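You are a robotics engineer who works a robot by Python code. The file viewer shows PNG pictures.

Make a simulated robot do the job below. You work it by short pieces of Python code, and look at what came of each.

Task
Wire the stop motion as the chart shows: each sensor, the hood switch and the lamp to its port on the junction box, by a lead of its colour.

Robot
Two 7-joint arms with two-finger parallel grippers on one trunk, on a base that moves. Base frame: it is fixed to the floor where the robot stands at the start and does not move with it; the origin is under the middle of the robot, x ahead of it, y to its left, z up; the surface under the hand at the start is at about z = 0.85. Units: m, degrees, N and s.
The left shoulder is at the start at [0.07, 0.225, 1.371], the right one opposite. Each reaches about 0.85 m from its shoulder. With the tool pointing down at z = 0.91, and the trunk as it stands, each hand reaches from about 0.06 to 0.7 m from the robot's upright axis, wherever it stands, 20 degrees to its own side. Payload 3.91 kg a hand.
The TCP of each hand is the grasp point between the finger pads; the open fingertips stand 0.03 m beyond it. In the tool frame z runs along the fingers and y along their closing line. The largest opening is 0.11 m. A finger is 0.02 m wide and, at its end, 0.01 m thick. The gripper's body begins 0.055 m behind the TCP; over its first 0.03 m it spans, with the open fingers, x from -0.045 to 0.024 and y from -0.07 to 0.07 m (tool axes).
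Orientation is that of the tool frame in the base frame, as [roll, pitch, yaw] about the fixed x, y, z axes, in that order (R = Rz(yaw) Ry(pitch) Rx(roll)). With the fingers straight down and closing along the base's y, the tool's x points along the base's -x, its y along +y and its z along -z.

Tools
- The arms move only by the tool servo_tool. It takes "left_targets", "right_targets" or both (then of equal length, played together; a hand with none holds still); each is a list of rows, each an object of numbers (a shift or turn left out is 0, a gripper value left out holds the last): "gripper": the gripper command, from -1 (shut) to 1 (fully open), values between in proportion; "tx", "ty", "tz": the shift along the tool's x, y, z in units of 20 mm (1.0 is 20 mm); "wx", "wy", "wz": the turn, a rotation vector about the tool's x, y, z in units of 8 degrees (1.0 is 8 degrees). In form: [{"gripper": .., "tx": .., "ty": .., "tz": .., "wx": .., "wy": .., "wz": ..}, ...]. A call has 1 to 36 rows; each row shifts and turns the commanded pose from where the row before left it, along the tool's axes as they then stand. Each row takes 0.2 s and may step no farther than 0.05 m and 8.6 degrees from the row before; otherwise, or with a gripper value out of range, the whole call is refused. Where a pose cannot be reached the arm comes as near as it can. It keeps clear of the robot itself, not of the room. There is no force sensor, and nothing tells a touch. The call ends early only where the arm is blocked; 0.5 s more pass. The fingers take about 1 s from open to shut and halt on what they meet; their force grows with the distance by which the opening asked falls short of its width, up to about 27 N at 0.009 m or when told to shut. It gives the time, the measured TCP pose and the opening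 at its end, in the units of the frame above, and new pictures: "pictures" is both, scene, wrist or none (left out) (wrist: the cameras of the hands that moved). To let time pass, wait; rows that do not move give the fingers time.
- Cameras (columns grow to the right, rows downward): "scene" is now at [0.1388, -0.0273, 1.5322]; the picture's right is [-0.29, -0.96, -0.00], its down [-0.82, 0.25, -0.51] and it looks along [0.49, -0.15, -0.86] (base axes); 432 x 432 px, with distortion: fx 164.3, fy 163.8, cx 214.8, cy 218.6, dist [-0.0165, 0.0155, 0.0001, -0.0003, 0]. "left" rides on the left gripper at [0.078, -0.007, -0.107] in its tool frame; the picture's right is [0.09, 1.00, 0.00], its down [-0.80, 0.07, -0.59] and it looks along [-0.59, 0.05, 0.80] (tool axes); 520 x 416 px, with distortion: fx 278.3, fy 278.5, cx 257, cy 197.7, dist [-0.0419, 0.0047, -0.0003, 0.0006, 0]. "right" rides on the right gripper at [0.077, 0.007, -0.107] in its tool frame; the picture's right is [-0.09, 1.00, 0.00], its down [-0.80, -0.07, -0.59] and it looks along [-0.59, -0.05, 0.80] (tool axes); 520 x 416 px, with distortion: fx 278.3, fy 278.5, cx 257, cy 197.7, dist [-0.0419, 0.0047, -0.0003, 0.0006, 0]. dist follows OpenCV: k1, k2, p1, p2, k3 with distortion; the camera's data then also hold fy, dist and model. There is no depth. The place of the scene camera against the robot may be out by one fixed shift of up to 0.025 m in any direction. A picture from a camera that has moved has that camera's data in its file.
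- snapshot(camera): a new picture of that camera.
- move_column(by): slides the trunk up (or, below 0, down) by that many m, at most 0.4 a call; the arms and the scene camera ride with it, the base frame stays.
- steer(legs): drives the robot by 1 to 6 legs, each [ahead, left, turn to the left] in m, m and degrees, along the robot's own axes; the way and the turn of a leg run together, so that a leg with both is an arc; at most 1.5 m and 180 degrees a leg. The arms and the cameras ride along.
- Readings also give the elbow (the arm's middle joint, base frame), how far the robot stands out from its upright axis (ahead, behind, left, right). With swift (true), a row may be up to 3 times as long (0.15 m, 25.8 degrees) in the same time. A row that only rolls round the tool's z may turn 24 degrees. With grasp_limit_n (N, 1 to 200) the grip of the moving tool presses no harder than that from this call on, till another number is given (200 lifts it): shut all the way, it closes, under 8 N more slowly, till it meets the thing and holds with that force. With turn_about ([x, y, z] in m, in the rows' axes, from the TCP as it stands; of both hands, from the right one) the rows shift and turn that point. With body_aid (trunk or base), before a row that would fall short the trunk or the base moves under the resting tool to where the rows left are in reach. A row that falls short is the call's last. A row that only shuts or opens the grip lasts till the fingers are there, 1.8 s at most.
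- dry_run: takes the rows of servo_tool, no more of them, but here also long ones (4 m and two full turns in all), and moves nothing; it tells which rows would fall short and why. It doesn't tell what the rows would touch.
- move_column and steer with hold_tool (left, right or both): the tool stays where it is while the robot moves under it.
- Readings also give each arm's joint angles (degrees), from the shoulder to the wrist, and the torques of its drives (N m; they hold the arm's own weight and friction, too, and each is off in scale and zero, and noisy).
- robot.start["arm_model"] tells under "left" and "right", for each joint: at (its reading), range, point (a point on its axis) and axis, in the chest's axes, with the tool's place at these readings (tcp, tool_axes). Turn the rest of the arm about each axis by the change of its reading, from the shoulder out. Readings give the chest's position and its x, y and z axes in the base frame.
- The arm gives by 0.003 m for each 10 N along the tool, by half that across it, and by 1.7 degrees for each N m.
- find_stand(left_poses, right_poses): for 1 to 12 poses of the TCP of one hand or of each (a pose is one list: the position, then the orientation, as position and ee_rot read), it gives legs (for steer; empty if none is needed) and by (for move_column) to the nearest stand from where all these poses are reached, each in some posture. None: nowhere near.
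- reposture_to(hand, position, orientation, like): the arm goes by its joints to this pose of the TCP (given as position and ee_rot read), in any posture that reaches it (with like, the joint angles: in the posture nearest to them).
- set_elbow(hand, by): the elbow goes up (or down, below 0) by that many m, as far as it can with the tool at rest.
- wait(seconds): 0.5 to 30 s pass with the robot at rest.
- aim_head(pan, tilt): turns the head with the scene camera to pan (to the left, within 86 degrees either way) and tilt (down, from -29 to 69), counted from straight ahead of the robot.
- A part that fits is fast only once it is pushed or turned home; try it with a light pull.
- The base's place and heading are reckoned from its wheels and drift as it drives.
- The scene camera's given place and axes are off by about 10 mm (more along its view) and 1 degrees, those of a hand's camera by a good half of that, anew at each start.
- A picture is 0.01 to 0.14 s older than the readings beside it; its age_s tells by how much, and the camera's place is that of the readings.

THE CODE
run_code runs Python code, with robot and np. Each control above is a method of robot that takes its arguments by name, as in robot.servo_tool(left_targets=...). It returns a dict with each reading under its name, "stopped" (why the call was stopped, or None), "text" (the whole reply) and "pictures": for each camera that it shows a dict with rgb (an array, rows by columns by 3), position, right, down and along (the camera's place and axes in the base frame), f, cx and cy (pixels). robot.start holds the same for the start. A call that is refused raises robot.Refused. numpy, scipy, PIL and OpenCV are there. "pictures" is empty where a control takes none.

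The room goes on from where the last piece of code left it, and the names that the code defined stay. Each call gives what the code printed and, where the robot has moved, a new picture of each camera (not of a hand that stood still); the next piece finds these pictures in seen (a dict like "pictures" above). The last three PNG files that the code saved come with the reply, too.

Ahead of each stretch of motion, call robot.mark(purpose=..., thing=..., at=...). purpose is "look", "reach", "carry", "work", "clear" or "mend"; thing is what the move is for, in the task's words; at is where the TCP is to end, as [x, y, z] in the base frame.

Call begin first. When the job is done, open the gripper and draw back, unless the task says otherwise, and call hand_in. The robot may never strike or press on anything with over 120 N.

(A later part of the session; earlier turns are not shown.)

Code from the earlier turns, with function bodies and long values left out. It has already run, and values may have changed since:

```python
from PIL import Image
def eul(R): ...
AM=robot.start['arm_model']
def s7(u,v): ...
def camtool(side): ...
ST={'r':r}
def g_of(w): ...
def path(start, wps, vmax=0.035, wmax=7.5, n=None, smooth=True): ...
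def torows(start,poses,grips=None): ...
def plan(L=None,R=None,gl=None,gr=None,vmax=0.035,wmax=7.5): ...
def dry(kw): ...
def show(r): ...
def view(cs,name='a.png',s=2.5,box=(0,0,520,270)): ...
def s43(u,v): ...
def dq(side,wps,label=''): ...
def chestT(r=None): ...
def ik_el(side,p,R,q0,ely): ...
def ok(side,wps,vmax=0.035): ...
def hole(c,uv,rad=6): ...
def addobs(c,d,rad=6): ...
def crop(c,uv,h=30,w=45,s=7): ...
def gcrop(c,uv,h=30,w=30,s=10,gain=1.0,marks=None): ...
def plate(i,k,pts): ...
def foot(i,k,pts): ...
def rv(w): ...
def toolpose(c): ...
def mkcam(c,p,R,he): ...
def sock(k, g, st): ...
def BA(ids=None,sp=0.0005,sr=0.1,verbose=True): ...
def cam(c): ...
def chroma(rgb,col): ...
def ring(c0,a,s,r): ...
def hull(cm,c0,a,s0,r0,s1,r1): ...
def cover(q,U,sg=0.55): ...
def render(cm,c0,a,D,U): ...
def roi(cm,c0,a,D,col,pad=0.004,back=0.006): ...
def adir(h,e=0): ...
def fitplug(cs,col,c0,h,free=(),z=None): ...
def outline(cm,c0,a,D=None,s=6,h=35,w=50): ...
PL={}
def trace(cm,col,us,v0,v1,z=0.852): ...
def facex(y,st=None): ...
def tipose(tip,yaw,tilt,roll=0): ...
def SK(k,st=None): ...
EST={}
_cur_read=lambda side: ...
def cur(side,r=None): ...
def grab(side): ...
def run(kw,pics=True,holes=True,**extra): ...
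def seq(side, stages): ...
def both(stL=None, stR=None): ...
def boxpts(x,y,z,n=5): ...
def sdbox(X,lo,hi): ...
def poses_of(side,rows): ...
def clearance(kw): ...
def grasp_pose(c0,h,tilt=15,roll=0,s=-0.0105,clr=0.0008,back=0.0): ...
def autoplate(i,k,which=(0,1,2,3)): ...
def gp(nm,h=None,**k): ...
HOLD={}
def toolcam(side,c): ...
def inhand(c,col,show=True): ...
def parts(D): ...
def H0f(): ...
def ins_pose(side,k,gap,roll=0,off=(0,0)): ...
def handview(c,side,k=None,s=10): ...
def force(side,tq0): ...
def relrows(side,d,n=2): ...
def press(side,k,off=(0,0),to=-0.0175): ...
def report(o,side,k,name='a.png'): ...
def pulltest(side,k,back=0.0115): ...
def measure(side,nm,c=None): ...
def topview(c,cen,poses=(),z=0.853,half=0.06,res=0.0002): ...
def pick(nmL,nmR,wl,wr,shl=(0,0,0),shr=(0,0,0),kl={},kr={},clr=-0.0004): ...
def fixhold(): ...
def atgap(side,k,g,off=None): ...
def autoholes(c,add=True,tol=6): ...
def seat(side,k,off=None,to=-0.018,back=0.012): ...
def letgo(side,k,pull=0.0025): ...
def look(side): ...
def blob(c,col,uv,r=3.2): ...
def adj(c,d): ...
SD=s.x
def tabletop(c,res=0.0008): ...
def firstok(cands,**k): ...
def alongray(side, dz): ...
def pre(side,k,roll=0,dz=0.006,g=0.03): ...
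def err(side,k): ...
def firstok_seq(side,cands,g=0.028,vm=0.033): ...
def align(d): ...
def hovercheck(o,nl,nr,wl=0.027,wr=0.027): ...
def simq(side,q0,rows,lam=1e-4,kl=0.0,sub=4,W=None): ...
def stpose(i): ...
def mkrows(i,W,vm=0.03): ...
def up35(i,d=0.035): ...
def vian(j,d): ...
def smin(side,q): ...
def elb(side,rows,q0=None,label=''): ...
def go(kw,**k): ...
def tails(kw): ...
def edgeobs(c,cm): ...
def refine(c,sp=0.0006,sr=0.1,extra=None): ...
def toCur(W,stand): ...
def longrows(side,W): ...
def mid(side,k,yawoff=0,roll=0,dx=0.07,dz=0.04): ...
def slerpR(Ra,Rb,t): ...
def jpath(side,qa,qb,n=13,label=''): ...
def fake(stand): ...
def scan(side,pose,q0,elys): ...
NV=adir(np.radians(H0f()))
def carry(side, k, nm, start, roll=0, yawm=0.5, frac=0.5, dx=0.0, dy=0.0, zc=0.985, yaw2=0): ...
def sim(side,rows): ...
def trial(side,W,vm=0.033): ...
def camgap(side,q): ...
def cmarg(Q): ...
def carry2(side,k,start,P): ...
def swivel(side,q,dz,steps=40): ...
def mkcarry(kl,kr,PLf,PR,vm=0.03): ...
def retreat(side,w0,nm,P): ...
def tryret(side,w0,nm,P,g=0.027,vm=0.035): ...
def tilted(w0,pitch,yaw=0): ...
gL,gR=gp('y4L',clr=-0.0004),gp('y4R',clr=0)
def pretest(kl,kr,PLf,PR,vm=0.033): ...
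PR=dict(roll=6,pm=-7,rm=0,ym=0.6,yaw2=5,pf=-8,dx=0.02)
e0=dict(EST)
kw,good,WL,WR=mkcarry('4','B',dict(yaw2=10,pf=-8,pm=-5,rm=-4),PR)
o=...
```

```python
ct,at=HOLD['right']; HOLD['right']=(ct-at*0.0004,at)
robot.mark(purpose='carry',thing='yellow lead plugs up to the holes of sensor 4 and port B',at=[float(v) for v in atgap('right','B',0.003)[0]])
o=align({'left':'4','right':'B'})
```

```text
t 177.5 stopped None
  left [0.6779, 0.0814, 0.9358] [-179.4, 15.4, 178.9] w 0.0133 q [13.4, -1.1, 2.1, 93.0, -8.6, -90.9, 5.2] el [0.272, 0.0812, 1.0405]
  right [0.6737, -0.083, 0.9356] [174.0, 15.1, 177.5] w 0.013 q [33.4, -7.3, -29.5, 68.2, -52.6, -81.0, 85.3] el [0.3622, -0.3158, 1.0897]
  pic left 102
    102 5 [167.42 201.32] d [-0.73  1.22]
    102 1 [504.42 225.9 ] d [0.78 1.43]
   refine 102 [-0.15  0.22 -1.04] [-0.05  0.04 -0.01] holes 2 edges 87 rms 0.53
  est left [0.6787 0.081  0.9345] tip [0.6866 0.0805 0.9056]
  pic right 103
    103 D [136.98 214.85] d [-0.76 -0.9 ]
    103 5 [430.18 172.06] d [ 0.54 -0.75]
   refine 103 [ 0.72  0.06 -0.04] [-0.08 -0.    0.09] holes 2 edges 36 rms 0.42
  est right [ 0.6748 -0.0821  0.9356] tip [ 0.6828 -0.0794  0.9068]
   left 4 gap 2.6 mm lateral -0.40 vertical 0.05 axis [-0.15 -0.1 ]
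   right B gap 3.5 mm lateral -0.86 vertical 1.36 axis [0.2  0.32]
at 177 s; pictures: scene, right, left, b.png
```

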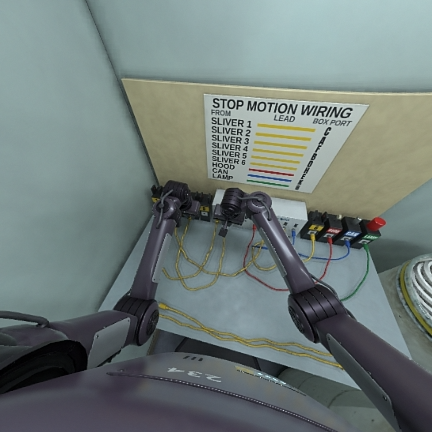

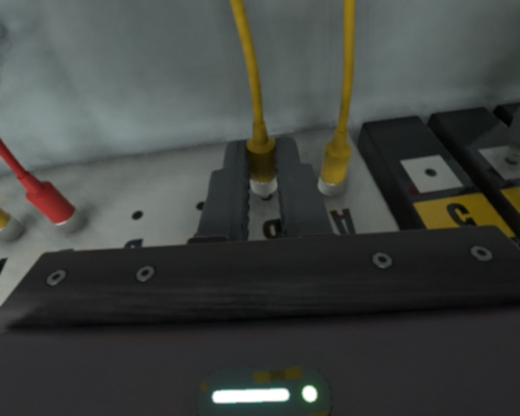

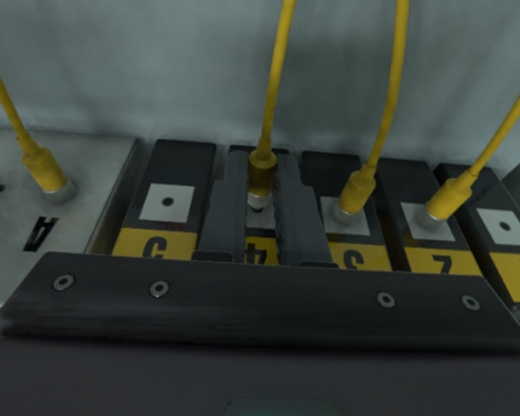

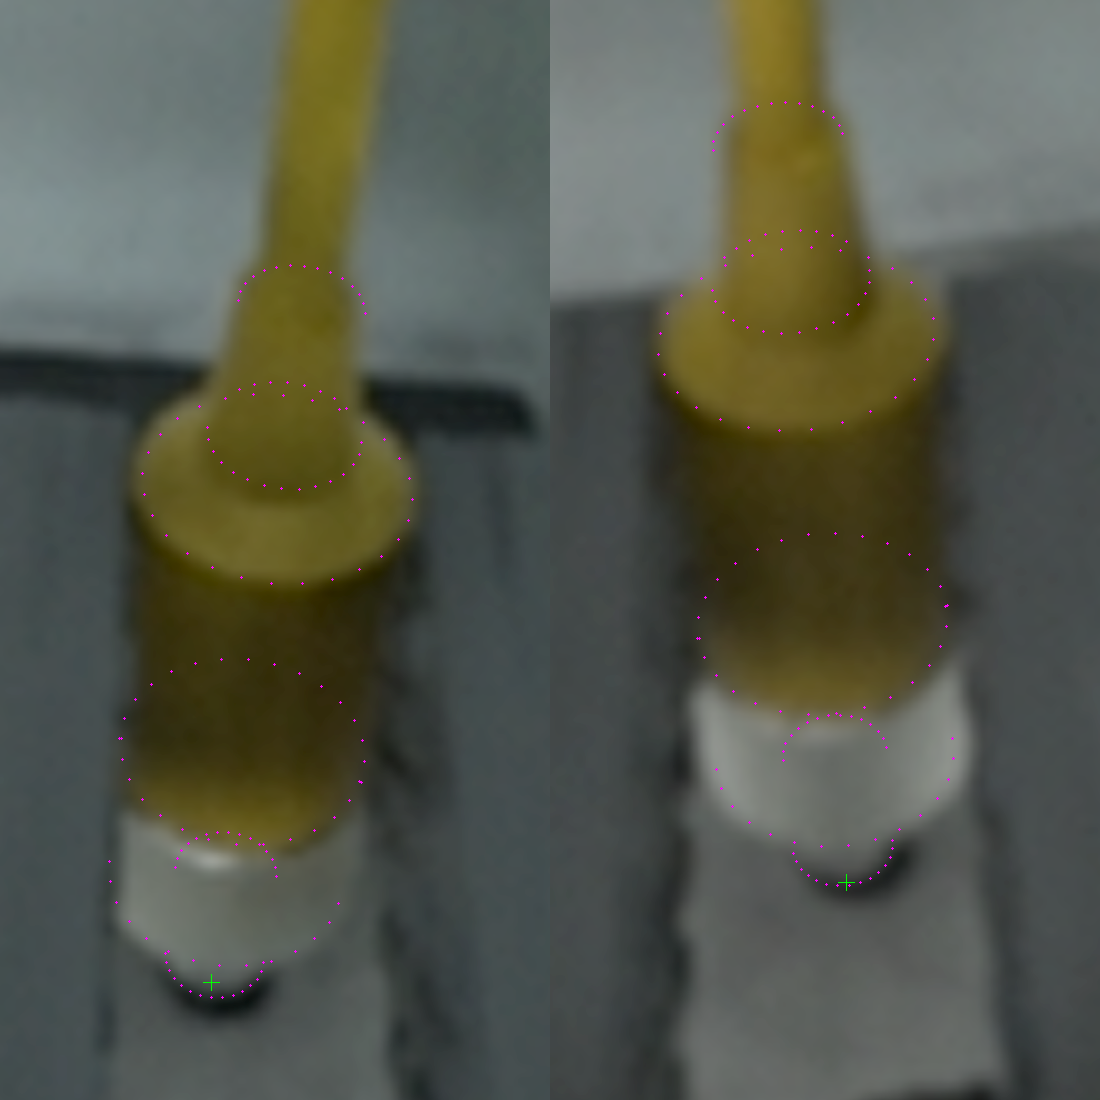

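```python
robot.mark(purpose='work',thing='yellow lead plug into sensor 4: press home and pull lightly',at=[float(v) for v in atgap('left','4',-0.009)[0]])
o=seat('left','4',back=0.0125)
sc=robot.snapshot(camera='scene')['pictures']['scene']
Image.fromarray(tabletop(adj(sc,SD))).save('b.png')
```

```text
DRY every row is in reach
t 180.0 stopped None
  left [0.6885, 0.0811, 0.9345] [-179.7, 15.2, 179.0] w 0.0132 q [15.1, -0.6, 1.6, 90.9, -8.2, -90.5, 5.5] el [0.281, 0.0828, 1.044]
  right [0.6741, -0.0833, 0.9355] [174.0, 15.0, 177.1] w 0.013 q [33.2, -7.5, -29.2, 68.5, -52.6, -81.4, 85.5] el [0.3616, -0.3128, 1.0885]
  pic left 104
    104 5 [163.27 190.36] d [-0.33 -1.56]
   refine 104 [0.77 0.03 0.24] [-0.05 -0.    0.04] holes 1 edges 78 rms 0.26
  est left [0.6894 0.081  0.9345] tip [0.6972 0.0807 0.9055]
   left 4 gap -8.1 mm lateral 0.08 vertical -0.05 axis [ 0.1  -0.24]
   force [-4.5 -1.4  3.2]
at 180 s; pictures: scene, left, a.png, b.png
```

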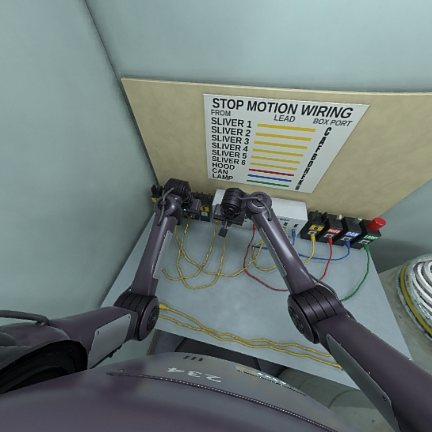

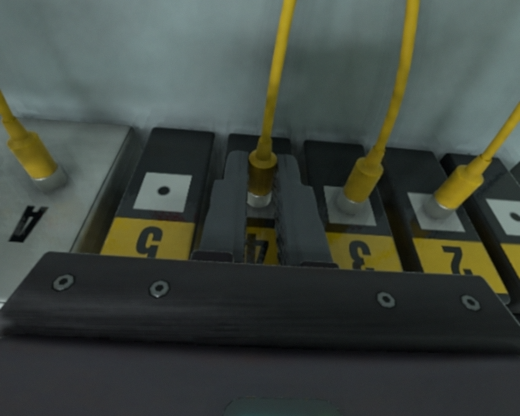

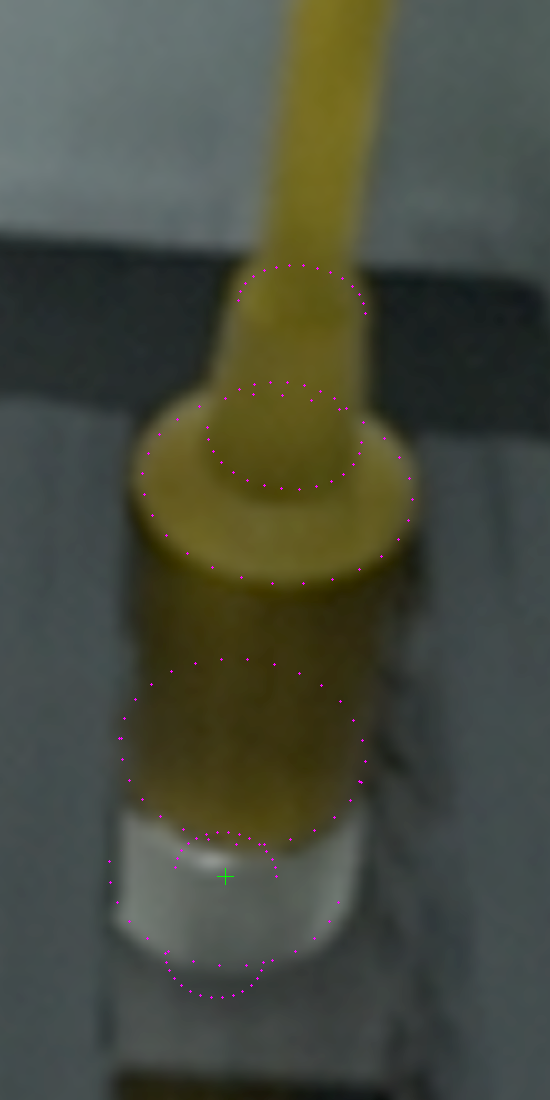

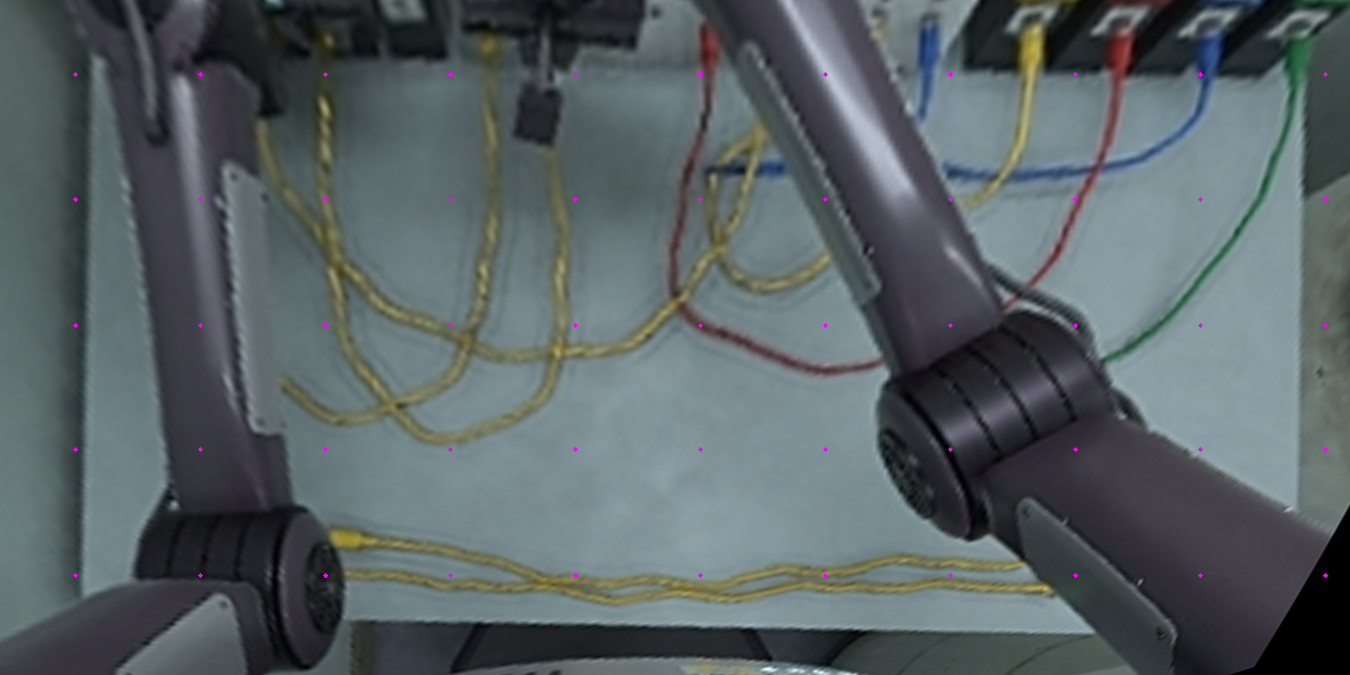

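```python
w0=letgo('left','4',0.003)
PL['y5L']=(np.array([0.331,0.094,0.857]),88.)
out=[]
for p0,P in [(-5,dict(pf=-3,yaw2=15,pm=-2,zc=0.96)),(-5,dict(pf=-3,yaw2=12,pm=-2,zc=0.96,rm=-5)),(-5,dict(pf=-3,yaw2=12,pm=-2,zc=0.96,rm=-5,ym=0.6)),(-5,dict(pf=-3,yaw2=12,pm=-2,zc=0.96,rm=-10,ym=0.6,dy=0.02))]:
    out.append(tryret('left',tilted(w0,p0),'y5L',P,g=0.022)); Q,E,C,M=sim('left',out[-1][0]['left_targets']); print('    ',np.round(cmarg(Q)[:8],1),np.round(E[:,1],2))
```

```text
{'pf': -3, 'yaw2': 15, 'pm': -2, 'zc': 0.96} 16 every row is in reach | cam 5.1 [ 43  22 102   5  54  11  52] el y max 0.307 [-23  49 -44 137  30 -99 118] [-0.    0.44 -0.2 ]
     [ 5.4  5.1  6.7 13.6 24.6 39.6 60.9 89.4] [0.09 0.08 0.09 0.11 0.14 0.17 0.19 0.22 0.24 0.26 0.27 0.28 0.29 0.3  0.31 0.31]
{'pf': -3, 'yaw2': 12, 'pm': -2, 'zc': 0.96, 'rm': -5} 16 every row is in reach | cam 5.1 [ 40  22 105   4  58  13  51] el y max 0.303 [-26  48 -41 137  26 -99 119] [-0.01  0.44 -0.2 ]
     [ 5.4  5.1  6.8 14.2 23.1 35.4 52.4 74.5] [0.09 0.08 0.09 0.12 0.14 0.15 0.17 0.19 0.21 0.23 0.26 0.27 0.29 0.3  0.3  0.3 ]
{'pf': -3, 'yaw2': 12, 'pm': -2, 'zc': 0.96, 'rm': -5, 'ym': 0.6} 16 every row is in reach | cam 5.1 [ 40  22 106   4  59  13  51] el y max 0.303 [-26  48 -41 137  25 -99 120] [-0.01  0.44 -0.2 ]
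     [ 5.4  5.1  6.8 14.3 23.3 36.3 55.  80.6] [0.09 0.08 0.09 0.12 0.14 0.15 0.18 0.2  0.23 0.25 0.27 0.28 0.29 0.3  0.3  0.3 ]
{'pf': -3, 'yaw2': 12, 'pm': -2, 'zc': 0.96, 'rm': -10, 'ym': 0.6, 'dy': 0.02} 16 every row is in reach | cam 5.0 [ 37  22 109   4  63  14  50] el y max 0.297 [-28  46 -38 137  21 -99 121] [-0.02  0.43 -0.2 ]
     [ 5.4  5.   7.  14.7 20.6 27.6 36.5 46.8] [0.09 0.08 0.09 0.12 0.13 0.13 0.13 0.13 0.16 0.2  0.24 0.27 0.28 0.29 0.3  0.3 ]
at 180 s; pictures: scene
```

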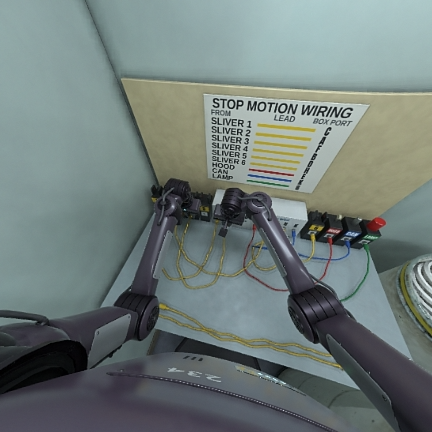

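```python
for nm in('y5L','y6L'):
  for back in (0.0,0.03,0.06):
    h=gp(nm,back=back)
    for ely in(0.27,0.30,0.33):
        q,e,ec,ew=ik_el('left',h[0],h[1],[-40,16,5,132,0,-93,90],ely); print(nm,back,ely,'err %.2f'%e,np.round(q).astype(int),np.round(ec,2),'world y %.3f'%ew[1])
```

```text
y5L 0.0 0.27 err 0.00 [ -37    9   -2  130  -68 -100  162] [-0.1   0.27 -0.25] world y 0.131
y5L 0.0 0.3 err 0.00 [-38  15  -5 131 -57 -98 158] [-0.1   0.3  -0.24] world y 0.161
y5L 0.0 0.33 err 0.00 [-39  21  -9 132 -44 -97 152] [-0.09  0.33 -0.23] world y 0.191
y5L 0.03 0.27 err 0.00 [ -40    9   -4  136  -56 -103  152] [-0.11  0.27 -0.24] world y 0.131
y5L 0.03 0.3 err 0.00 [ -40   15   -8  137  -46 -102  148] [-0.1   0.3  -0.24] world y 0.161
y5L 0.03 0.33 err 0.00 [ -40   21  -12  137  -34 -101  144] [-0.1   0.33 -0.23] world y 0.191
y5L 0.06 0.27 err 0.00 [ -40    9   -7  141  -47 -108  145] [-0.11  0.27 -0.24] world y 0.131
y5L 0.06 0.3 err 0.00 [ -40   15  -10  142  -38 -107  142] [-0.11  0.3  -0.24] world y 0.161
y5L 0.06 0.33 err 0.00 [ -39   21  -14  142  -28 -106  139] [-0.1   0.33 -0.23] world y 0.191
y6L 0.0 0.27 err 0.00 [-43   7  18 133 -82 -88 162] [-0.12  0.27 -0.23] world y 0.131
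y6L 0.0 0.3 err 0.00 [-48  13  14 134 -64 -85 152] [-0.14  0.3  -0.21] world y 0.161
y6L 0.0 0.33 err 0.00 [-53  20   9 136 -36 -83 135] [-0.15  0.33 -0.18] world y 0.191
y6L 0.03 0.27 err 0.00 [-52   7  15 141 -50 -89 135] [-0.15  0.27 -0.2 ] world y 0.131
y6L 0.03 0.3 err 0.00 [-55  14  11 141 -35 -88 129] [-0.16  0.3  -0.18] world y 0.161
y6L 0.03 0.33 err 0.00 [-57  20   6 142 -19 -87 121] [-0.16  0.33 -0.17] world y 0.191
y6L 0.06 0.27 err 0.35 [-44 -13  23 144 -73 -97 137] [-0.12  0.17 -0.22] world y 0.027
y6L 0.06 0.3 err 0.42 [-45 -11  22 144 -71 -97 136] [-0.13  0.18 -0.22] world y 0.037
y6L 0.06 0.33 err 0.50 [-46  -9  21 144 -68 -96 136] [-0.13  0.19 -0.22] world y 0.047
at 180 s; pictures: none, as the robot has not moved
```

```python
q0=ST['r']['left_joint angles']
hb=gp('y5L',back=0.03); qb,e,ec,ew=ik_el('left',hb[0],hb[1],[-40,16,5,132,0,-93,90],0.31)
w0t=tilted(w0,-5)
for fx,fz,yaw2 in ((0.045,0.006,15),(0.08,0.03,20),(0.12,0.03,30)):
    far=tilted((w0t[0]+[-fx,0,fz],w0t[1]),-3,yaw2)
    kw1={'left_targets':seq('left',[(None,0,g_of(0.022)),([w0t,far],0.033,None)])}; Q,E,C,M=sim('left',kw1['left_targets']); print(robot.dry_run(**kw1)['text'][:80],np.round(Q[-1]),'cam %.1f'%cmarg(Q).min())
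    jpath('left',Q[-1],qb); print('   cam',np.round(cmarg(np.linspace(Q[-1],qb,13))))
g5=gp('y5L',clr=0); qg=ik_el('left',g5[0],g5[1],qb,0.31)[0]
rgL=np.array(AM['left']['range'])
for k in '51':
  for P in (dict(yaw2=10,pf=-8,pm=-5),dict(yaw2=10,pf=-8,pm=-5,rm=10),dict(yaw2=10,pf=-8,pm=5,rm=10),dict(yaw2=10,pf=-8,pm=-5,ym=0.3)):
    W=carry2('left',k,g5,P); rows=torows(g5,path(g5,W,0.03)); o_=simq('left',qg,rows,sub=1); Q=np.array([q for q,e in o_]);E=np.array([e for q,e in o_])
    print(k,P,'cam %.1f'%cmarg(Q).min(),np.round(np.minimum(Q-rgL[:,0],rgL[:,1]-Q).min(0)).astype(int),np.round(Q[-1]).astype(int),'\n     el y',np.round(E[:,1],2),'\n     q5',np.round(Q[:,4]).astype(int))
```

```text
every row is in reach [  3.   9.  -9. 111.   1. -91.  23.] cam 5.1
 q [ -40.   17.   -9.  137.  -42. -102.  147.]
   tip x [0.64 0.62 0.59 0.56 0.54 0.51 0.48 0.46 0.43 0.41 0.38 0.35 0.33] 
   tip y [0.08 0.08 0.08 0.08 0.08 0.08 0.08 0.07 0.07 0.07 0.08 0.08 0.08] 
   tip z [0.948 0.935 0.922 0.911 0.902 0.894 0.888 0.883 0.88  0.878 0.878 0.88  0.883] 
   el y [0.13 0.13 0.14 0.14 0.14 0.15 0.15 0.15 0.16 0.16 0.16 0.17 0.17] 
   chest x [ 0.1   0.08  0.06  0.05  0.03  0.01 -0.01 -0.02 -0.04 -0.06 -0.07 -0.09 -0.1 ] 
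   chest y [0.27 0.27 0.28 0.28 0.28 0.29 0.29 0.29 0.3  0.3  0.3  0.31 0.31]
   cam [ 20.  37.  60.  89. 125. 168. 216. 271. 333. 400. 474. 555. 642.]
every row is in reach [ -0.  13. -12. 120.   3. -97.  30.] cam 5.1
 q [ -40.   17.   -9.  137.  -42. -102.  147.]
   tip x [0.61 0.58 0.56 0.54 0.52 0.49 0.47 0.45 0.42 0.4  0.38 0.35 0.33] 
   tip y [0.08 0.08 0.08 0.08 0.08 0.08 0.08 0.08 0.08 0.08 0.08 0.08 0.08] 
   tip z [0.972 0.958 0.945 0.933 0.922 0.913 0.905 0.898 0.892 0.888 0.885 0.883 0.883] 
   el y [0.15 0.15 0.16 0.16 0.16 0.16 0.16 0.16 0.16 0.17 0.17 0.17 0.17] 
   chest x [ 0.08  0.07  0.05  0.03  0.02  0.   -0.01 -0.03 -0.05 -0.06 -0.08 -0.09 -0.1 ] 
   chest y [0.29 0.29 0.29 0.3  0.3  0.3  0.3  0.3  0.3  0.31 0.31 0.31 0.31]
   cam [ 26.  46.  72. 104. 141. 184. 232. 286. 346. 411. 483. 559. 642.]
every row is in reach [  -4.   22.  -18.  126.    7. -100.   45.] cam 5.1
 q [ -40.   17.   -9.  137.  -42. -102.  147.]
   tip x [0.57 0.55 0.53 0.51 0.49 0.47 0.45 0.43 0.41 0.39 0.37 0.35 0.33] 
   tip y [0.08 0.08 0.08 0.08 0.08 0.08 0.08 0.07 0.07 0.07 0.08 0.08 0.08] 
   tip z [0.972 0.96  0.948 0.938 0.928 0.919 0.911 0.904 0.898 0.893 0.888 0.885 0.883] 
   el y [0.19 0.19 0.19 0.19 0.19 0.18 0.18 0.18 0.18 0.18 0.17 0.17 0.17] 
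   chest x [ 0.07  0.05  0.04  0.02  0.01 -0.01 -0.02 -0.03 -0.05 -0.06 -0.08 -0.09 -0.1 ] 
   chest y [0.33 0.33 0.33 0.33 0.33 0.32 0.32 0.32 0.32 0.32 0.31 0.31 0.31]
   cam [ 57.  82. 111. 145. 183. 225. 272. 323. 378. 437. 501. 569. 642.]
5 {'yaw2': 10, 'pf': -8, 'pm': -5} cam 125.2 [ 28  19 140   7  14   6  19] [ 20  -1   2  86 -68 -91  65] 
     el y [0.15 0.12 0.12 0.12 0.11 0.11 0.11 0.1  0.09 0.09 0.09 0.08 0.08 0.07 0.07 0.09] 
     q5 [-53 -51 -52 -54 -55 -57 -58 -60 -61 -63 -65 -66 -68 -70 -70 -68]
5 {'yaw2': 10, 'pf': -8, 'pm': -5, 'rm': 10} cam 102.5 [ 28  20 128   6  21   1  20] [ 19  -1   1  87 -61 -91  59] 
     el y [0.15 0.12 0.12 0.12 0.16 0.16 0.16 0.16 0.15 0.14 0.13 0.11 0.09 0.08 0.07 0.08] 
     q5 [-53 -51 -53 -54 -43 -46 -48 -50 -52 -54 -56 -58 -60 -62 -63 -61]
5 {'yaw2': 10, 'pf': -8, 'pm': 5, 'rm': 10} cam 7.7 [ 28  23 106   6  31   1  20] [ 13   0  -9  94  -5 -91  12] 
     el y [0.15 0.12 0.11 0.18 0.24 0.26 0.28 0.25 0.23 0.22 0.2  0.18 0.14 0.11 0.09 0.09] 
     q5 [-53 -51 -52 -27   0  10  17  11   9   8   7   5   2  -2  -5  -5]
5 {'yaw2': 10, 'pf': -8, 'pm': -5, 'ym': 0.3} cam 128.6 [ 28  19 140   7  13   2  19] [ 20  -1   2  85 -69 -91  66] 
     el y [0.15 0.12 0.11 0.11 0.1  0.09 0.09 0.09 0.09 0.08 0.08 0.08 0.08 0.08 0.08 0.07 0.07 0.09] 
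     q5 [-53 -51 -51 -52 -52 -53 -54 -55 -57 -59 -61 -63 -65 -67 -70 -71 -71 -69]
1 {'yaw2': 10, 'pf': -8, 'pm': -5} cam 25.2 [ 28  14 106   6  19   9  19] [ 24   6  32  80 -62 -89  28] 
     el y [0.15 0.13 0.12 0.11 0.11 0.1  0.09 0.08 0.06 0.05 0.05 0.05 0.06 0.07 0.09 0.12 0.13] 
     q5 [-53 -51 -52 -53 -54 -55 -55 -56 -57 -58 -59 -61 -63 -65 -65 -64 -62]
1 {'yaw2': 10, 'pf': -8, 'pm': -5, 'rm': 10} cam 38.9 [ 28  18 104   7  10   7  19] [ 25   8  32  78 -69 -88  35] 
     el y [0.15 0.13 0.12 0.12 0.13 0.13 0.14 0.15 0.14 0.12 0.1  0.08 0.07 0.07 0.1  0.12 0.14] 
     q5 [-53 -51 -52 -54 -55 -57 -59 -61 -62 -64 -66 -69 -72 -74 -73 -71 -69]
1 {'yaw2': 10, 'pf': -8, 'pm': 5, 'rm': 10} cam 26.9 [ 28  17 105   7  18   3  19] [ 24   6  32  79 -63 -89  29] 
     el y [0.15 0.13 0.11 0.1  0.1  0.1  0.09 0.1  0.1  0.09 0.09 0.08 0.07 0.07 0.09 0.12 0.13] 
     q5 [-53 -51 -51 -52 -53 -53 -55 -56 -57 -58 -60 -62 -64 -66 -66 -65 -63]
1 {'yaw2': 10, 'pf': -8, 'pm': -5, 'ym': 0.3} cam 27.1 [ 28  16 105   6  18   9  19] [ 24   6  32  79 -63 -89  29] 
     el y [0.15 0.13 0.11 0.1  0.1  0.09 0.08 0.07 0.07 0.07 0.06 0.06 0.06 0.06 0.06 0.07 0.09 0.12 0.13] 
     q5 [-53 -51 -51 -51 -51 -51 -51 -51 -52 -53 -55 -57 -59 -62 -64 -66 -66 -65 -63]
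at 180 s; pictures: scene
```

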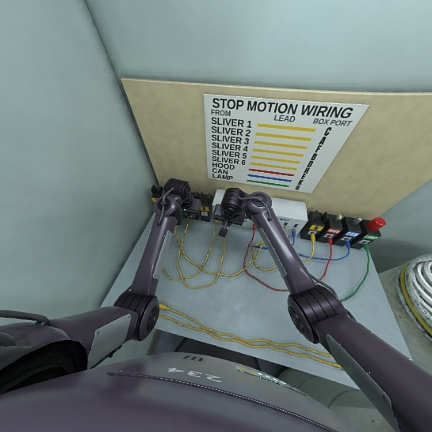

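```python
far=tilted((w0t[0]+[-0.07,0,0.03],w0t[1]),-3,18)
kw1={'left_targets':seq('left',[(None,0,g_of(0.022)),([w0t,far],0.033,None)])}; Q,E,C,M=sim('left',kw1['left_targets']); print('cam %.1f'%cmarg(Q).min())
robot.mark(purpose='clear',thing='yellow lead plug in sensor 4',at=[float(v) for v in far[0]])
clearance(kw1); t=robot.dry_run(**kw1)['text']; print(t)
if 'every' in t and cmarg(Q).min()>3:
    run(kw1,pics=False)
    qa=np.array(ST['r']['left_joint angles'])
    qb,e,ec,ew=ik_el('left',hb[0],hb[1],qb,0.31); jpath('left',qa,qb)
    if np.abs(qa-Q[-1]).max()<8:
        robot.mark(purpose='reach',thing='next yellow lead (left plug)',at=[float(v) for v in hb[0]])
        r=robot.reposture_to(hand='left',position=[float(v) for v in hb[0]],orientation=[float(v) for v in eul(hb[1])],like=[float(v) for v in qb]); ST['r']=r; EST.pop('left',None); show(r)
        cL=measure('left','y5L'); Image.fromarray(topview(cL,PL['y5L'][0],[(gp('y5L'),0.022)])).save('a.png')
        c=look('right'); print(np.round(err('right','B')*1000,2)); Image.fromarray(handview(c,'right','B')).save('b.png')
```

```text
cam 5.1
  clear left {('body', 'fork'): (np.float64(0.0142), 0)}
  hands 0.053
every row is in reach
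t 182.1 stopped None
  left [0.6035, 0.0783, 0.9984] [-179.8, 23.1, -163.1] w 0.0223 q [0.7, 11.1, -10.2, 118.4, 1.8, -96.2, 27.3] el [0.2079, 0.1393, 1.0333]
  right [0.6738, -0.0832, 0.9354] [174.0, 15.0, 177.1] w 0.013 q [33.5, -7.4, -29.3, 67.9, -52.4, -81.1, 85.3] el [0.3645, -0.315, 1.0878]
 q [ -40.   17.   -9.  137.  -41. -102.  146.]
   tip x [0.61 0.59 0.57 0.55 0.52 0.5  0.47 0.45 0.43 0.4  0.38 0.35 0.33] 
   tip y [0.08 0.08 0.08 0.08 0.08 0.08 0.08 0.08 0.08 0.08 0.08 0.08 0.08] 
   tip z [0.972 0.957 0.944 0.932 0.921 0.911 0.903 0.896 0.891 0.887 0.884 0.883 0.883] 
   el y [0.14 0.14 0.15 0.15 0.15 0.15 0.16 0.16 0.16 0.16 0.17 0.17 0.17] 
   chest x [ 0.09  0.07  0.06  0.04  0.02  0.   -0.01 -0.03 -0.04 -0.06 -0.07 -0.09 -0.1 ] 
   chest y [0.28 0.28 0.29 0.29 0.29 0.29 0.3  0.3  0.3  0.3  0.31 0.31 0.31]
t 185.4 stopped None
  left [0.3297, 0.0684, 0.9111] [179.9, 14.8, -92.2] w 0.0223 q [-40.2, 18.9, -9.7, 137.7, -36.7, -100.8, 143.6] el [0.016, 0.1802, 1.0941]
  right [0.6734, -0.083, 0.9357] [174.0, 15.1, 177.1] w 0.0129 q [33.7, -7.5, -29.2, 67.7, -52.4, -81.1, 85.3] el [0.3622, -0.3147, 1.0876]
y5L [0.333  0.0923 0.857 ] 83.5 rms 0.063 moved [ 2.  -1.7  0. ] -4.5
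    106 D [138.02 215.76] d [-1.34 -0.42]
    106 5 [430.83 171.72] d [ 0.3  -0.61]
   refine 106 [ 0.78  0.3  -0.27] [-0.01 -0.    0.1 ] holes 2 edges 39 rms 0.43
[ 3.87 -1.18  1.32]
   right B gap 3.9 mm lateral -1.18 vertical 1.32 axis [-0.14  0.25]
at 185 s; pictures: scene, left, a.png, b.png
```

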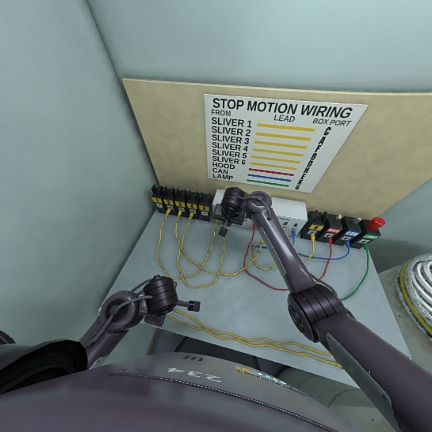

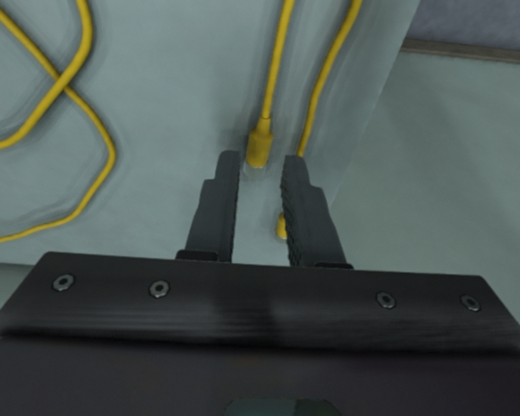

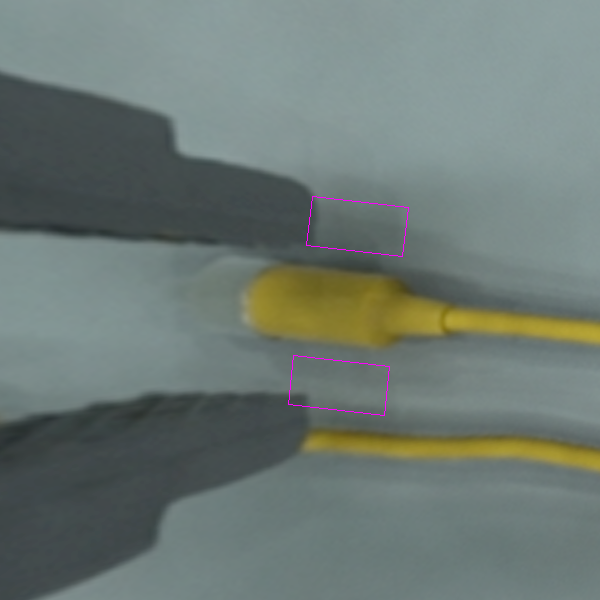

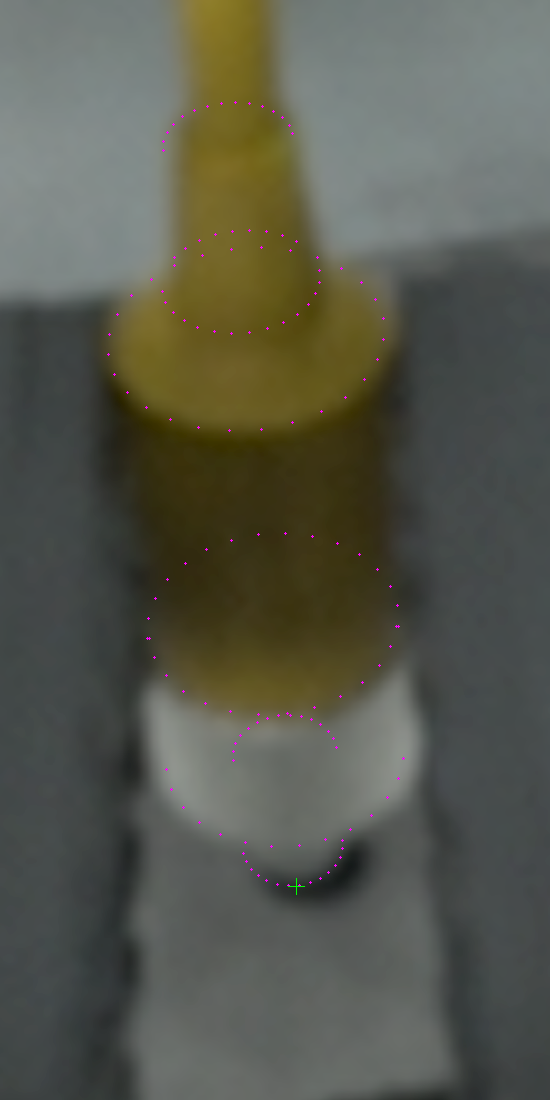

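```python
robot.mark(purpose='work',thing='yellow lead plug into port B: press home and pull lightly',at=[float(v) for v in atgap('right','B',-0.009)[0]])
o=run({'right_targets':torows(cur('right'),[atgap('right','B',0.002,off=(-0.0002,0.0002))])}); e=err('right','B'); print(np.round(e*1000,2))
Image.fromarray(handview(o['right'],'right','B')).save('b.png')
if np.hypot(e[1],e[2])<0.0013: o=seat('right','B',back=0.013)
```

```text
t 185.9 stopped None
  left [0.3298, 0.0684, 0.9113] [-180.0, 14.8, -92.2] w 0.0223 q [-40.2, 19.0, -9.7, 137.7, -36.7, -100.8, 143.6] el [0.016, 0.1802, 1.0941]
  right [0.6746, -0.0805, 0.9346] [173.9, 15.0, 177.1] w 0.013 q [34.2, -7.5, -29.5, 66.9, -51.9, -80.6, 85.1] el [0.366, -0.3153, 1.0891]
  pic right 107
    107 D [134.58 215.25] d [-0.59 -2.2 ]
    107 5 [430.83 170.8 ] d [ 1.63 -2.13]
   refine 107 [ 1.58 -0.48  0.23] [-0.05 -0.02  0.12] holes 2 edges 40 rms 0.43
  est right [ 0.6764 -0.081   0.9349] tip [ 0.6843 -0.0783  0.9061]
[1.96 0.07 0.54]
   right B gap 2.0 mm lateral 0.07 vertical 0.54 axis [-0.15  0.16]
DRY every row is in reach
t 188.1 stopped None
  left [0.3329, 0.0692, 0.9114] [179.9, 14.8, -92.2] w 0.0223 q [-40.1, 18.8, -9.7, 137.6, -36.6, -100.9, 143.4] el [0.0151, 0.1775, 1.0915]
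  right [0.6863, -0.0817, 0.9341] [173.9, 14.9, 177.4] w 0.0129 q [35.6, -7.7, -29.4, 64.7, -51.0, -79.6, 83.6] el [0.3728, -0.3161, 1.0957]
  pic right 108
    108 C [195.55 195.82] d [-0.36 -0.63]
    108 D [127.39 205.72] d [-0.7  -0.85]
    108 5 [437.05 160.29] d [-0.85 -0.42]
   refine 108 [0.01 0.18 0.42] [-0.   -0.    0.19] holes 3 edges 37 rms 0.44
  est right [ 0.6861 -0.0815  0.9348] tip [ 0.6939 -0.0787  0.906 ]
   right B gap -7.7 mm lateral -0.07 vertical 0.31 axis [0.18 0.06]
   force [-3.  -2.5 -0.1]
at 188 s; pictures: scene, right, b.png, a.png
```

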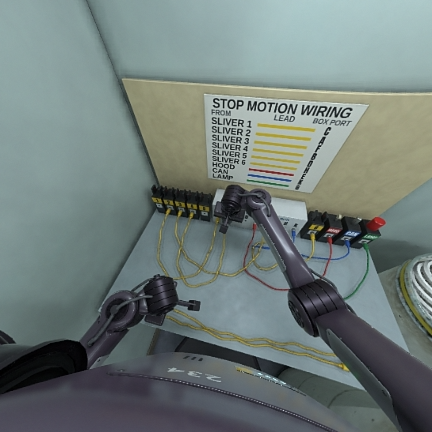

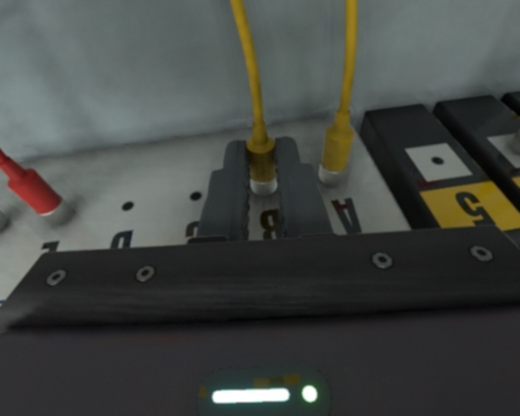

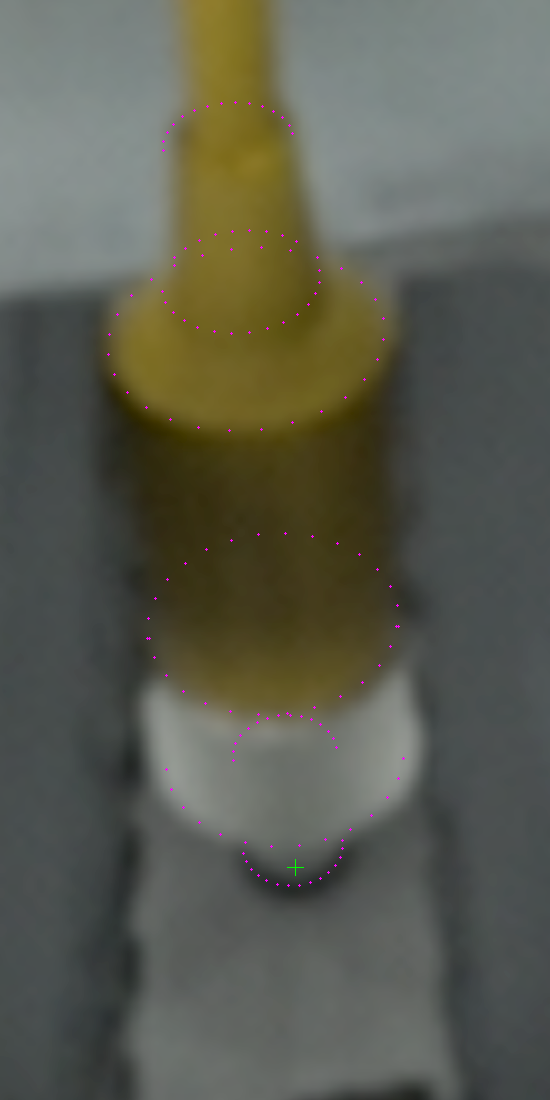

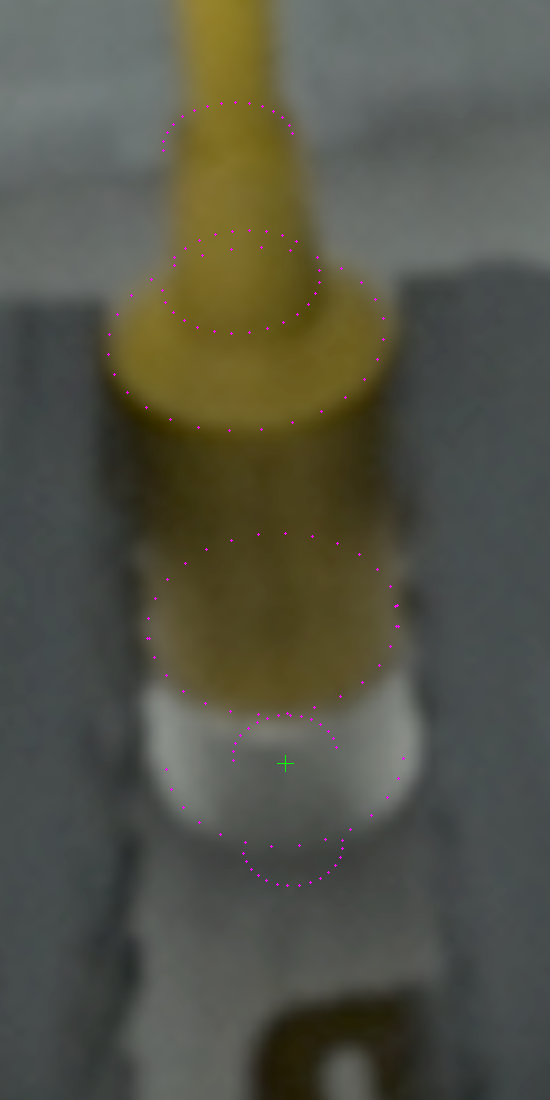

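```python
o=run({'right_targets':relrows('right',-NV*0.002,1)}); Image.fromarray(report(o,'right','B')).save('a.png')
```

```text
t 188.6 stopped None
  left [0.3331, 0.0691, 0.9115] [179.9, 14.8, -92.2] w 0.0223 q [-40.3, 19.1, -9.8, 137.8, -36.7, -100.8, 143.7] el [0.0134, 0.1786, 1.0946]
  right [0.686, -0.0816, 0.9339] [173.9, 15.4, 177.0] w 0.0129 q [35.2, -7.4, -29.8, 65.8, -50.8, -79.6, 84.0] el [0.3722, -0.3176, 1.0917]
  pic right 109
    109 C [195.61 196.1 ] d [ 0.1  -0.34]
    109 D [127.61 206.13] d [-0.31 -0.55]
    109 5 [437.03 160.15] d [-0.29 -0.  ]
   refine 109 [-0.06 -0.08  0.17] [-0.02  0.    0.22] holes 3 edges 37 rms 0.44
  est right [ 0.6857 -0.0814  0.9346] tip [ 0.6938 -0.0786  0.9058]
   right B gap -7.5 mm lateral -0.04 vertical 0.32 axis [0.03 0.54]
   force [-12.4  -3.9   4.4]
at 189 s; pictures: scene, a.png
```

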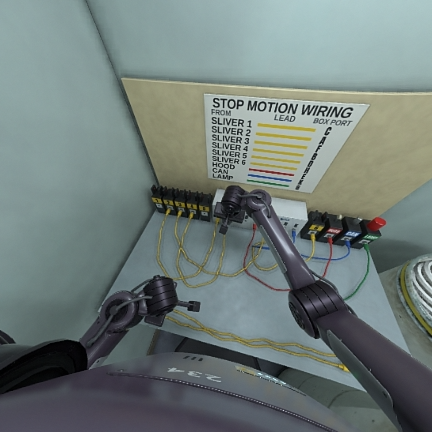

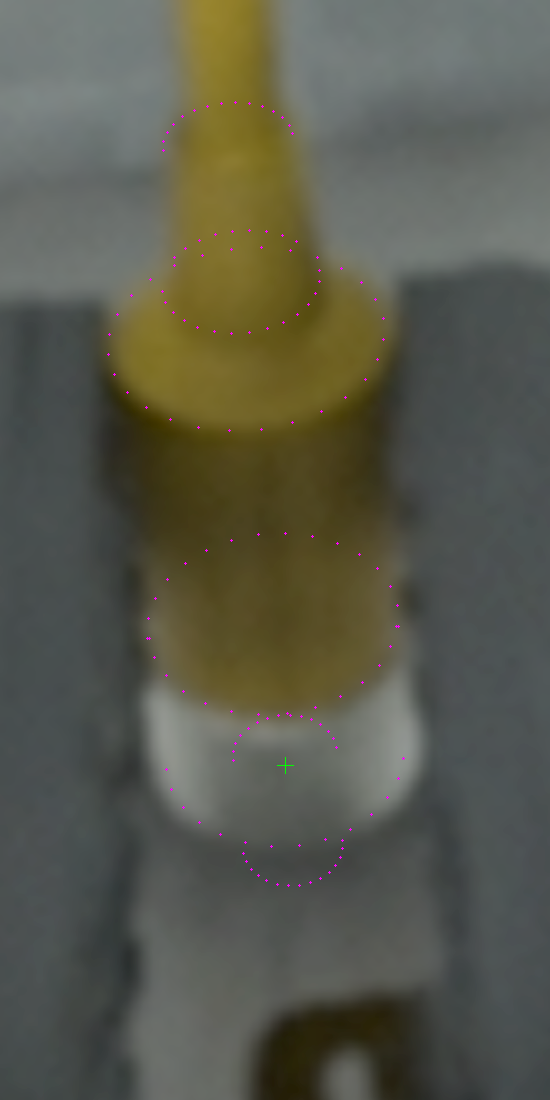

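```python
w0=letgo('right','B',0.0045)
out=[]
for P in [dict(pf=-5,pm=-5,ym=0.6,rm=4),dict(pf=-5,pm=-5,ym=0.6,rm=0,zc=0.965),dict(pf=-5,pm=-3,ym=0.5,rm=-4,zc=0.965,dx=0.02)]:
    out.append(tryret('right',w0,'y5R',P,g=0.025))
```

```text
{'pf': -5, 'pm': -5, 'ym': 0.6, 'rm': 4} 22 right hand would fall short: row 17 (row 17: the arm would meet the robot's body; short by 0.034 m and 6.0 deg | cam 198.0 [29  1 96  2 24 16 77] el y max -0.264 [-31 -19  49 132 -41 -86  83] [-0.07 -0.14 -0.25]
{'pf': -5, 'pm': -5, 'ym': 0.6, 'rm': 0, 'zc': 0.965} 22 right hand would fall short: row 18 (row 18: the arm would meet the robot's body; short by 0.022 m and 4.0 deg | cam 197.5 [27  1 96  3 24 16 68] el y max -0.266 [-31 -19  49 132 -41 -86  83] [-0.07 -0.14 -0.25]
{'pf': -5, 'pm': -3, 'ym': 0.5, 'rm': -4, 'zc': 0.965, 'dx': 0.02} 22 right hand would fall short: row 19 (row 19: the arm would meet the robot's body; short by 0.03 m and 5.0 degr | cam 189.6 [28  2 97  4 26 10 65] el y max -0.268 [-32 -19  48 133 -38 -86  81] [-0.08 -0.14 -0.25]
at 189 s; pictures: scene
```

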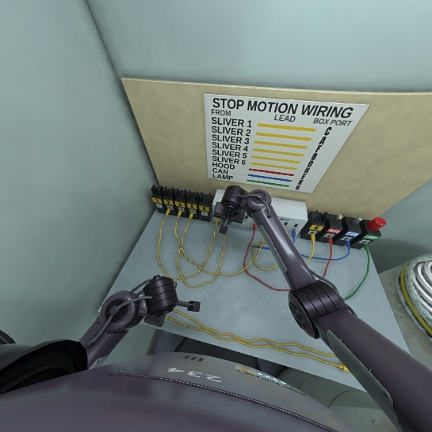

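```python
hb=gp('y5R',back=0.03); rgR=np.array(AM['right']['range'])
for ely in(0.22,0.24,0.26,0.28,0.30):
    q,e,ec,ew=ik_el('right',hb[0],hb[1],[-40,8,20,132,10,-90,70],ely); print(ely,'err %.2f'%e,np.round(q).astype(int),np.round(ec,2))
qb=ik_el('right',hb[0],hb[1],[-40,8,20,132,10,-90,70],0.26)[0]
q0=ST['r']['right_joint angles']
for d,yaw2 in (((-0.06,0,0.03),0),((-0.10,-0.08,0.05),-15),((-0.14,-0.17,0.045),-30),((-0.18,-0.26,0.03),-45)):
    W=[w0,tilted((w0[0]+[-0.04,0,0.012],w0[1]),-4),tilted((w0[0]+d,w0[1]),-5,yaw2)]
    kw1={'right_targets':seq('right',[(None,0,g_of(0.025)),(W,0.035,None)])}; Q,E,C,M=sim('right',kw1['right_targets']); print(d,robot.dry_run(**kw1)['text'][:80],np.round(Q[-1]))
    jpath('right',Q[-1],qb)
```

```text
0.22 err 0.00 [-42  -2  21 133  48 -87  26] [-0.12 -0.22 -0.24]
0.24 err 0.00 [-42   2  18 132  60 -88  20] [-0.12 -0.24 -0.24]
0.26 err 0.00 [-41   6  15 131  69 -89  14] [-0.11 -0.26 -0.24]
0.28 err 0.00 [-41  10  13 130  78 -91  10] [-0.11 -0.28 -0.24]
0.3 err 0.00 [-41  13  11 130  84 -92   8] [-0.11 -0.3  -0.23]
(-0.06, 0, 0.03) every row is in reach [ 20. -12. -24.  92. -61. -98.  88.]
 q [-41.   6.  15. 131.  69. -89.  14.]
   tip x [0.62 0.62 0.61 0.6  0.58 0.56 0.54 0.51 0.47 0.43 0.39 0.35 0.31] 
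   tip y [-0.08 -0.11 -0.14 -0.18 -0.22 -0.26 -0.31 -0.36 -0.41 -0.45 -0.49 -0.53 -0.57] 
   tip z [0.971 0.95  0.93  0.909 0.89  0.872 0.858 0.848 0.843 0.844 0.851 0.864 0.883] 
   el y [-0.29 -0.3  -0.31 -0.32 -0.33 -0.34 -0.35 -0.35 -0.36 -0.37 -0.38 -0.39 -0.4 ] 
   chest x [ 0.18  0.16  0.14  0.11  0.08  0.06  0.03  0.01 -0.02 -0.05 -0.07 -0.09 -0.11] 
   chest y [-0.15 -0.16 -0.17 -0.18 -0.19 -0.2  -0.21 -0.21 -0.22 -0.23 -0.24 -0.25 -0.26]
(-0.1, -0.08, 0.05) right hand would fall short: row 6, 7, 8 (row 6: joint 5, 7 at its end (1 is at  [   7.  -13.  -17.  110.  -60. -109.   90.]
 q [-41.   6.  15. 131.  69. -89.  14.]
   tip x [0.58 0.57 0.56 0.54 0.53 0.51 0.49 0.47 0.44 0.41 0.38 0.34 0.31] 
   tip y [-0.16 -0.18 -0.21 -0.24 -0.27 -0.3  -0.34 -0.38 -0.42 -0.46 -0.5  -0.53 -0.57] 
   tip z [0.991 0.968 0.946 0.926 0.908 0.892 0.879 0.868 0.862 0.86  0.863 0.87  0.883] 
   el y [-0.29 -0.3  -0.31 -0.32 -0.33 -0.33 -0.34 -0.35 -0.36 -0.37 -0.38 -0.39 -0.4 ] 
   chest x [ 0.12  0.1   0.08  0.06  0.04  0.02 -0.   -0.02 -0.04 -0.06 -0.08 -0.1  -0.11] 
   chest y [-0.15 -0.16 -0.17 -0.18 -0.19 -0.2  -0.2  -0.21 -0.22 -0.23 -0.24 -0.25 -0.26]
(-0.14, -0.17, 0.045) right hand would fall short: row 6, 7, 8, 9, 10 (row 6: joint 5, 7 at its end (1 [  -4.   -9.  -10.  124.  -58. -111.   93.]
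 q [-41.   6.  15. 131.  69. -89.  14.]
   tip x [0.54 0.53 0.52 0.5  0.49 0.48 0.46 0.44 0.42 0.4  0.37 0.34 0.31] 
   tip y [-0.25 -0.27 -0.28 -0.3  -0.32 -0.35 -0.38 -0.41 -0.44 -0.47 -0.51 -0.54 -0.57] 
   tip z [0.986 0.967 0.95  0.934 0.92  0.907 0.895 0.886 0.879 0.875 0.874 0.876 0.883] 
   el y [-0.31 -0.32 -0.33 -0.33 -0.34 -0.35 -0.36 -0.36 -0.37 -0.38 -0.39 -0.39 -0.4 ] 
   chest x [ 0.07  0.05  0.03  0.02  0.   -0.01 -0.03 -0.04 -0.06 -0.07 -0.09 -0.1  -0.11] 
   chest y [-0.17 -0.18 -0.19 -0.2  -0.2  -0.21 -0.22 -0.22 -0.23 -0.24 -0.25 -0.25 -0.26]
(-0.18, -0.26, 0.03) right hand would fall short: row 6, 7, 8, 9, 10, 11, 12, 13 (row 6: joint 5, 7 a [ -14.   -5.    1.  134.  -56. -106.   96.]
 q [-41.   6.  15. 131.  69. -89.  14.]
   tip x [0.5  0.49 0.48 0.47 0.46 0.45 0.44 0.42 0.41 0.39 0.36 0.34 0.31] 
   tip y [-0.34 -0.35 -0.36 -0.38 -0.39 -0.41 -0.43 -0.45 -0.48 -0.5  -0.52 -0.55 -0.57] 
   tip z [0.971 0.958 0.946 0.935 0.924 0.915 0.906 0.898 0.891 0.886 0.883 0.882 0.883] 
   el y [-0.34 -0.34 -0.35 -0.35 -0.36 -0.36 -0.37 -0.37 -0.38 -0.38 -0.39 -0.39 -0.4 ] 
   chest x [ 0.01  0.   -0.01 -0.02 -0.03 -0.04 -0.05 -0.07 -0.08 -0.09 -0.1  -0.11 -0.11] 
   chest y [-0.2  -0.21 -0.21 -0.22 -0.22 -0.23 -0.23 -0.24 -0.24 -0.25 -0.25 -0.26 -0.26]
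at 189 s; pictures: scene
```

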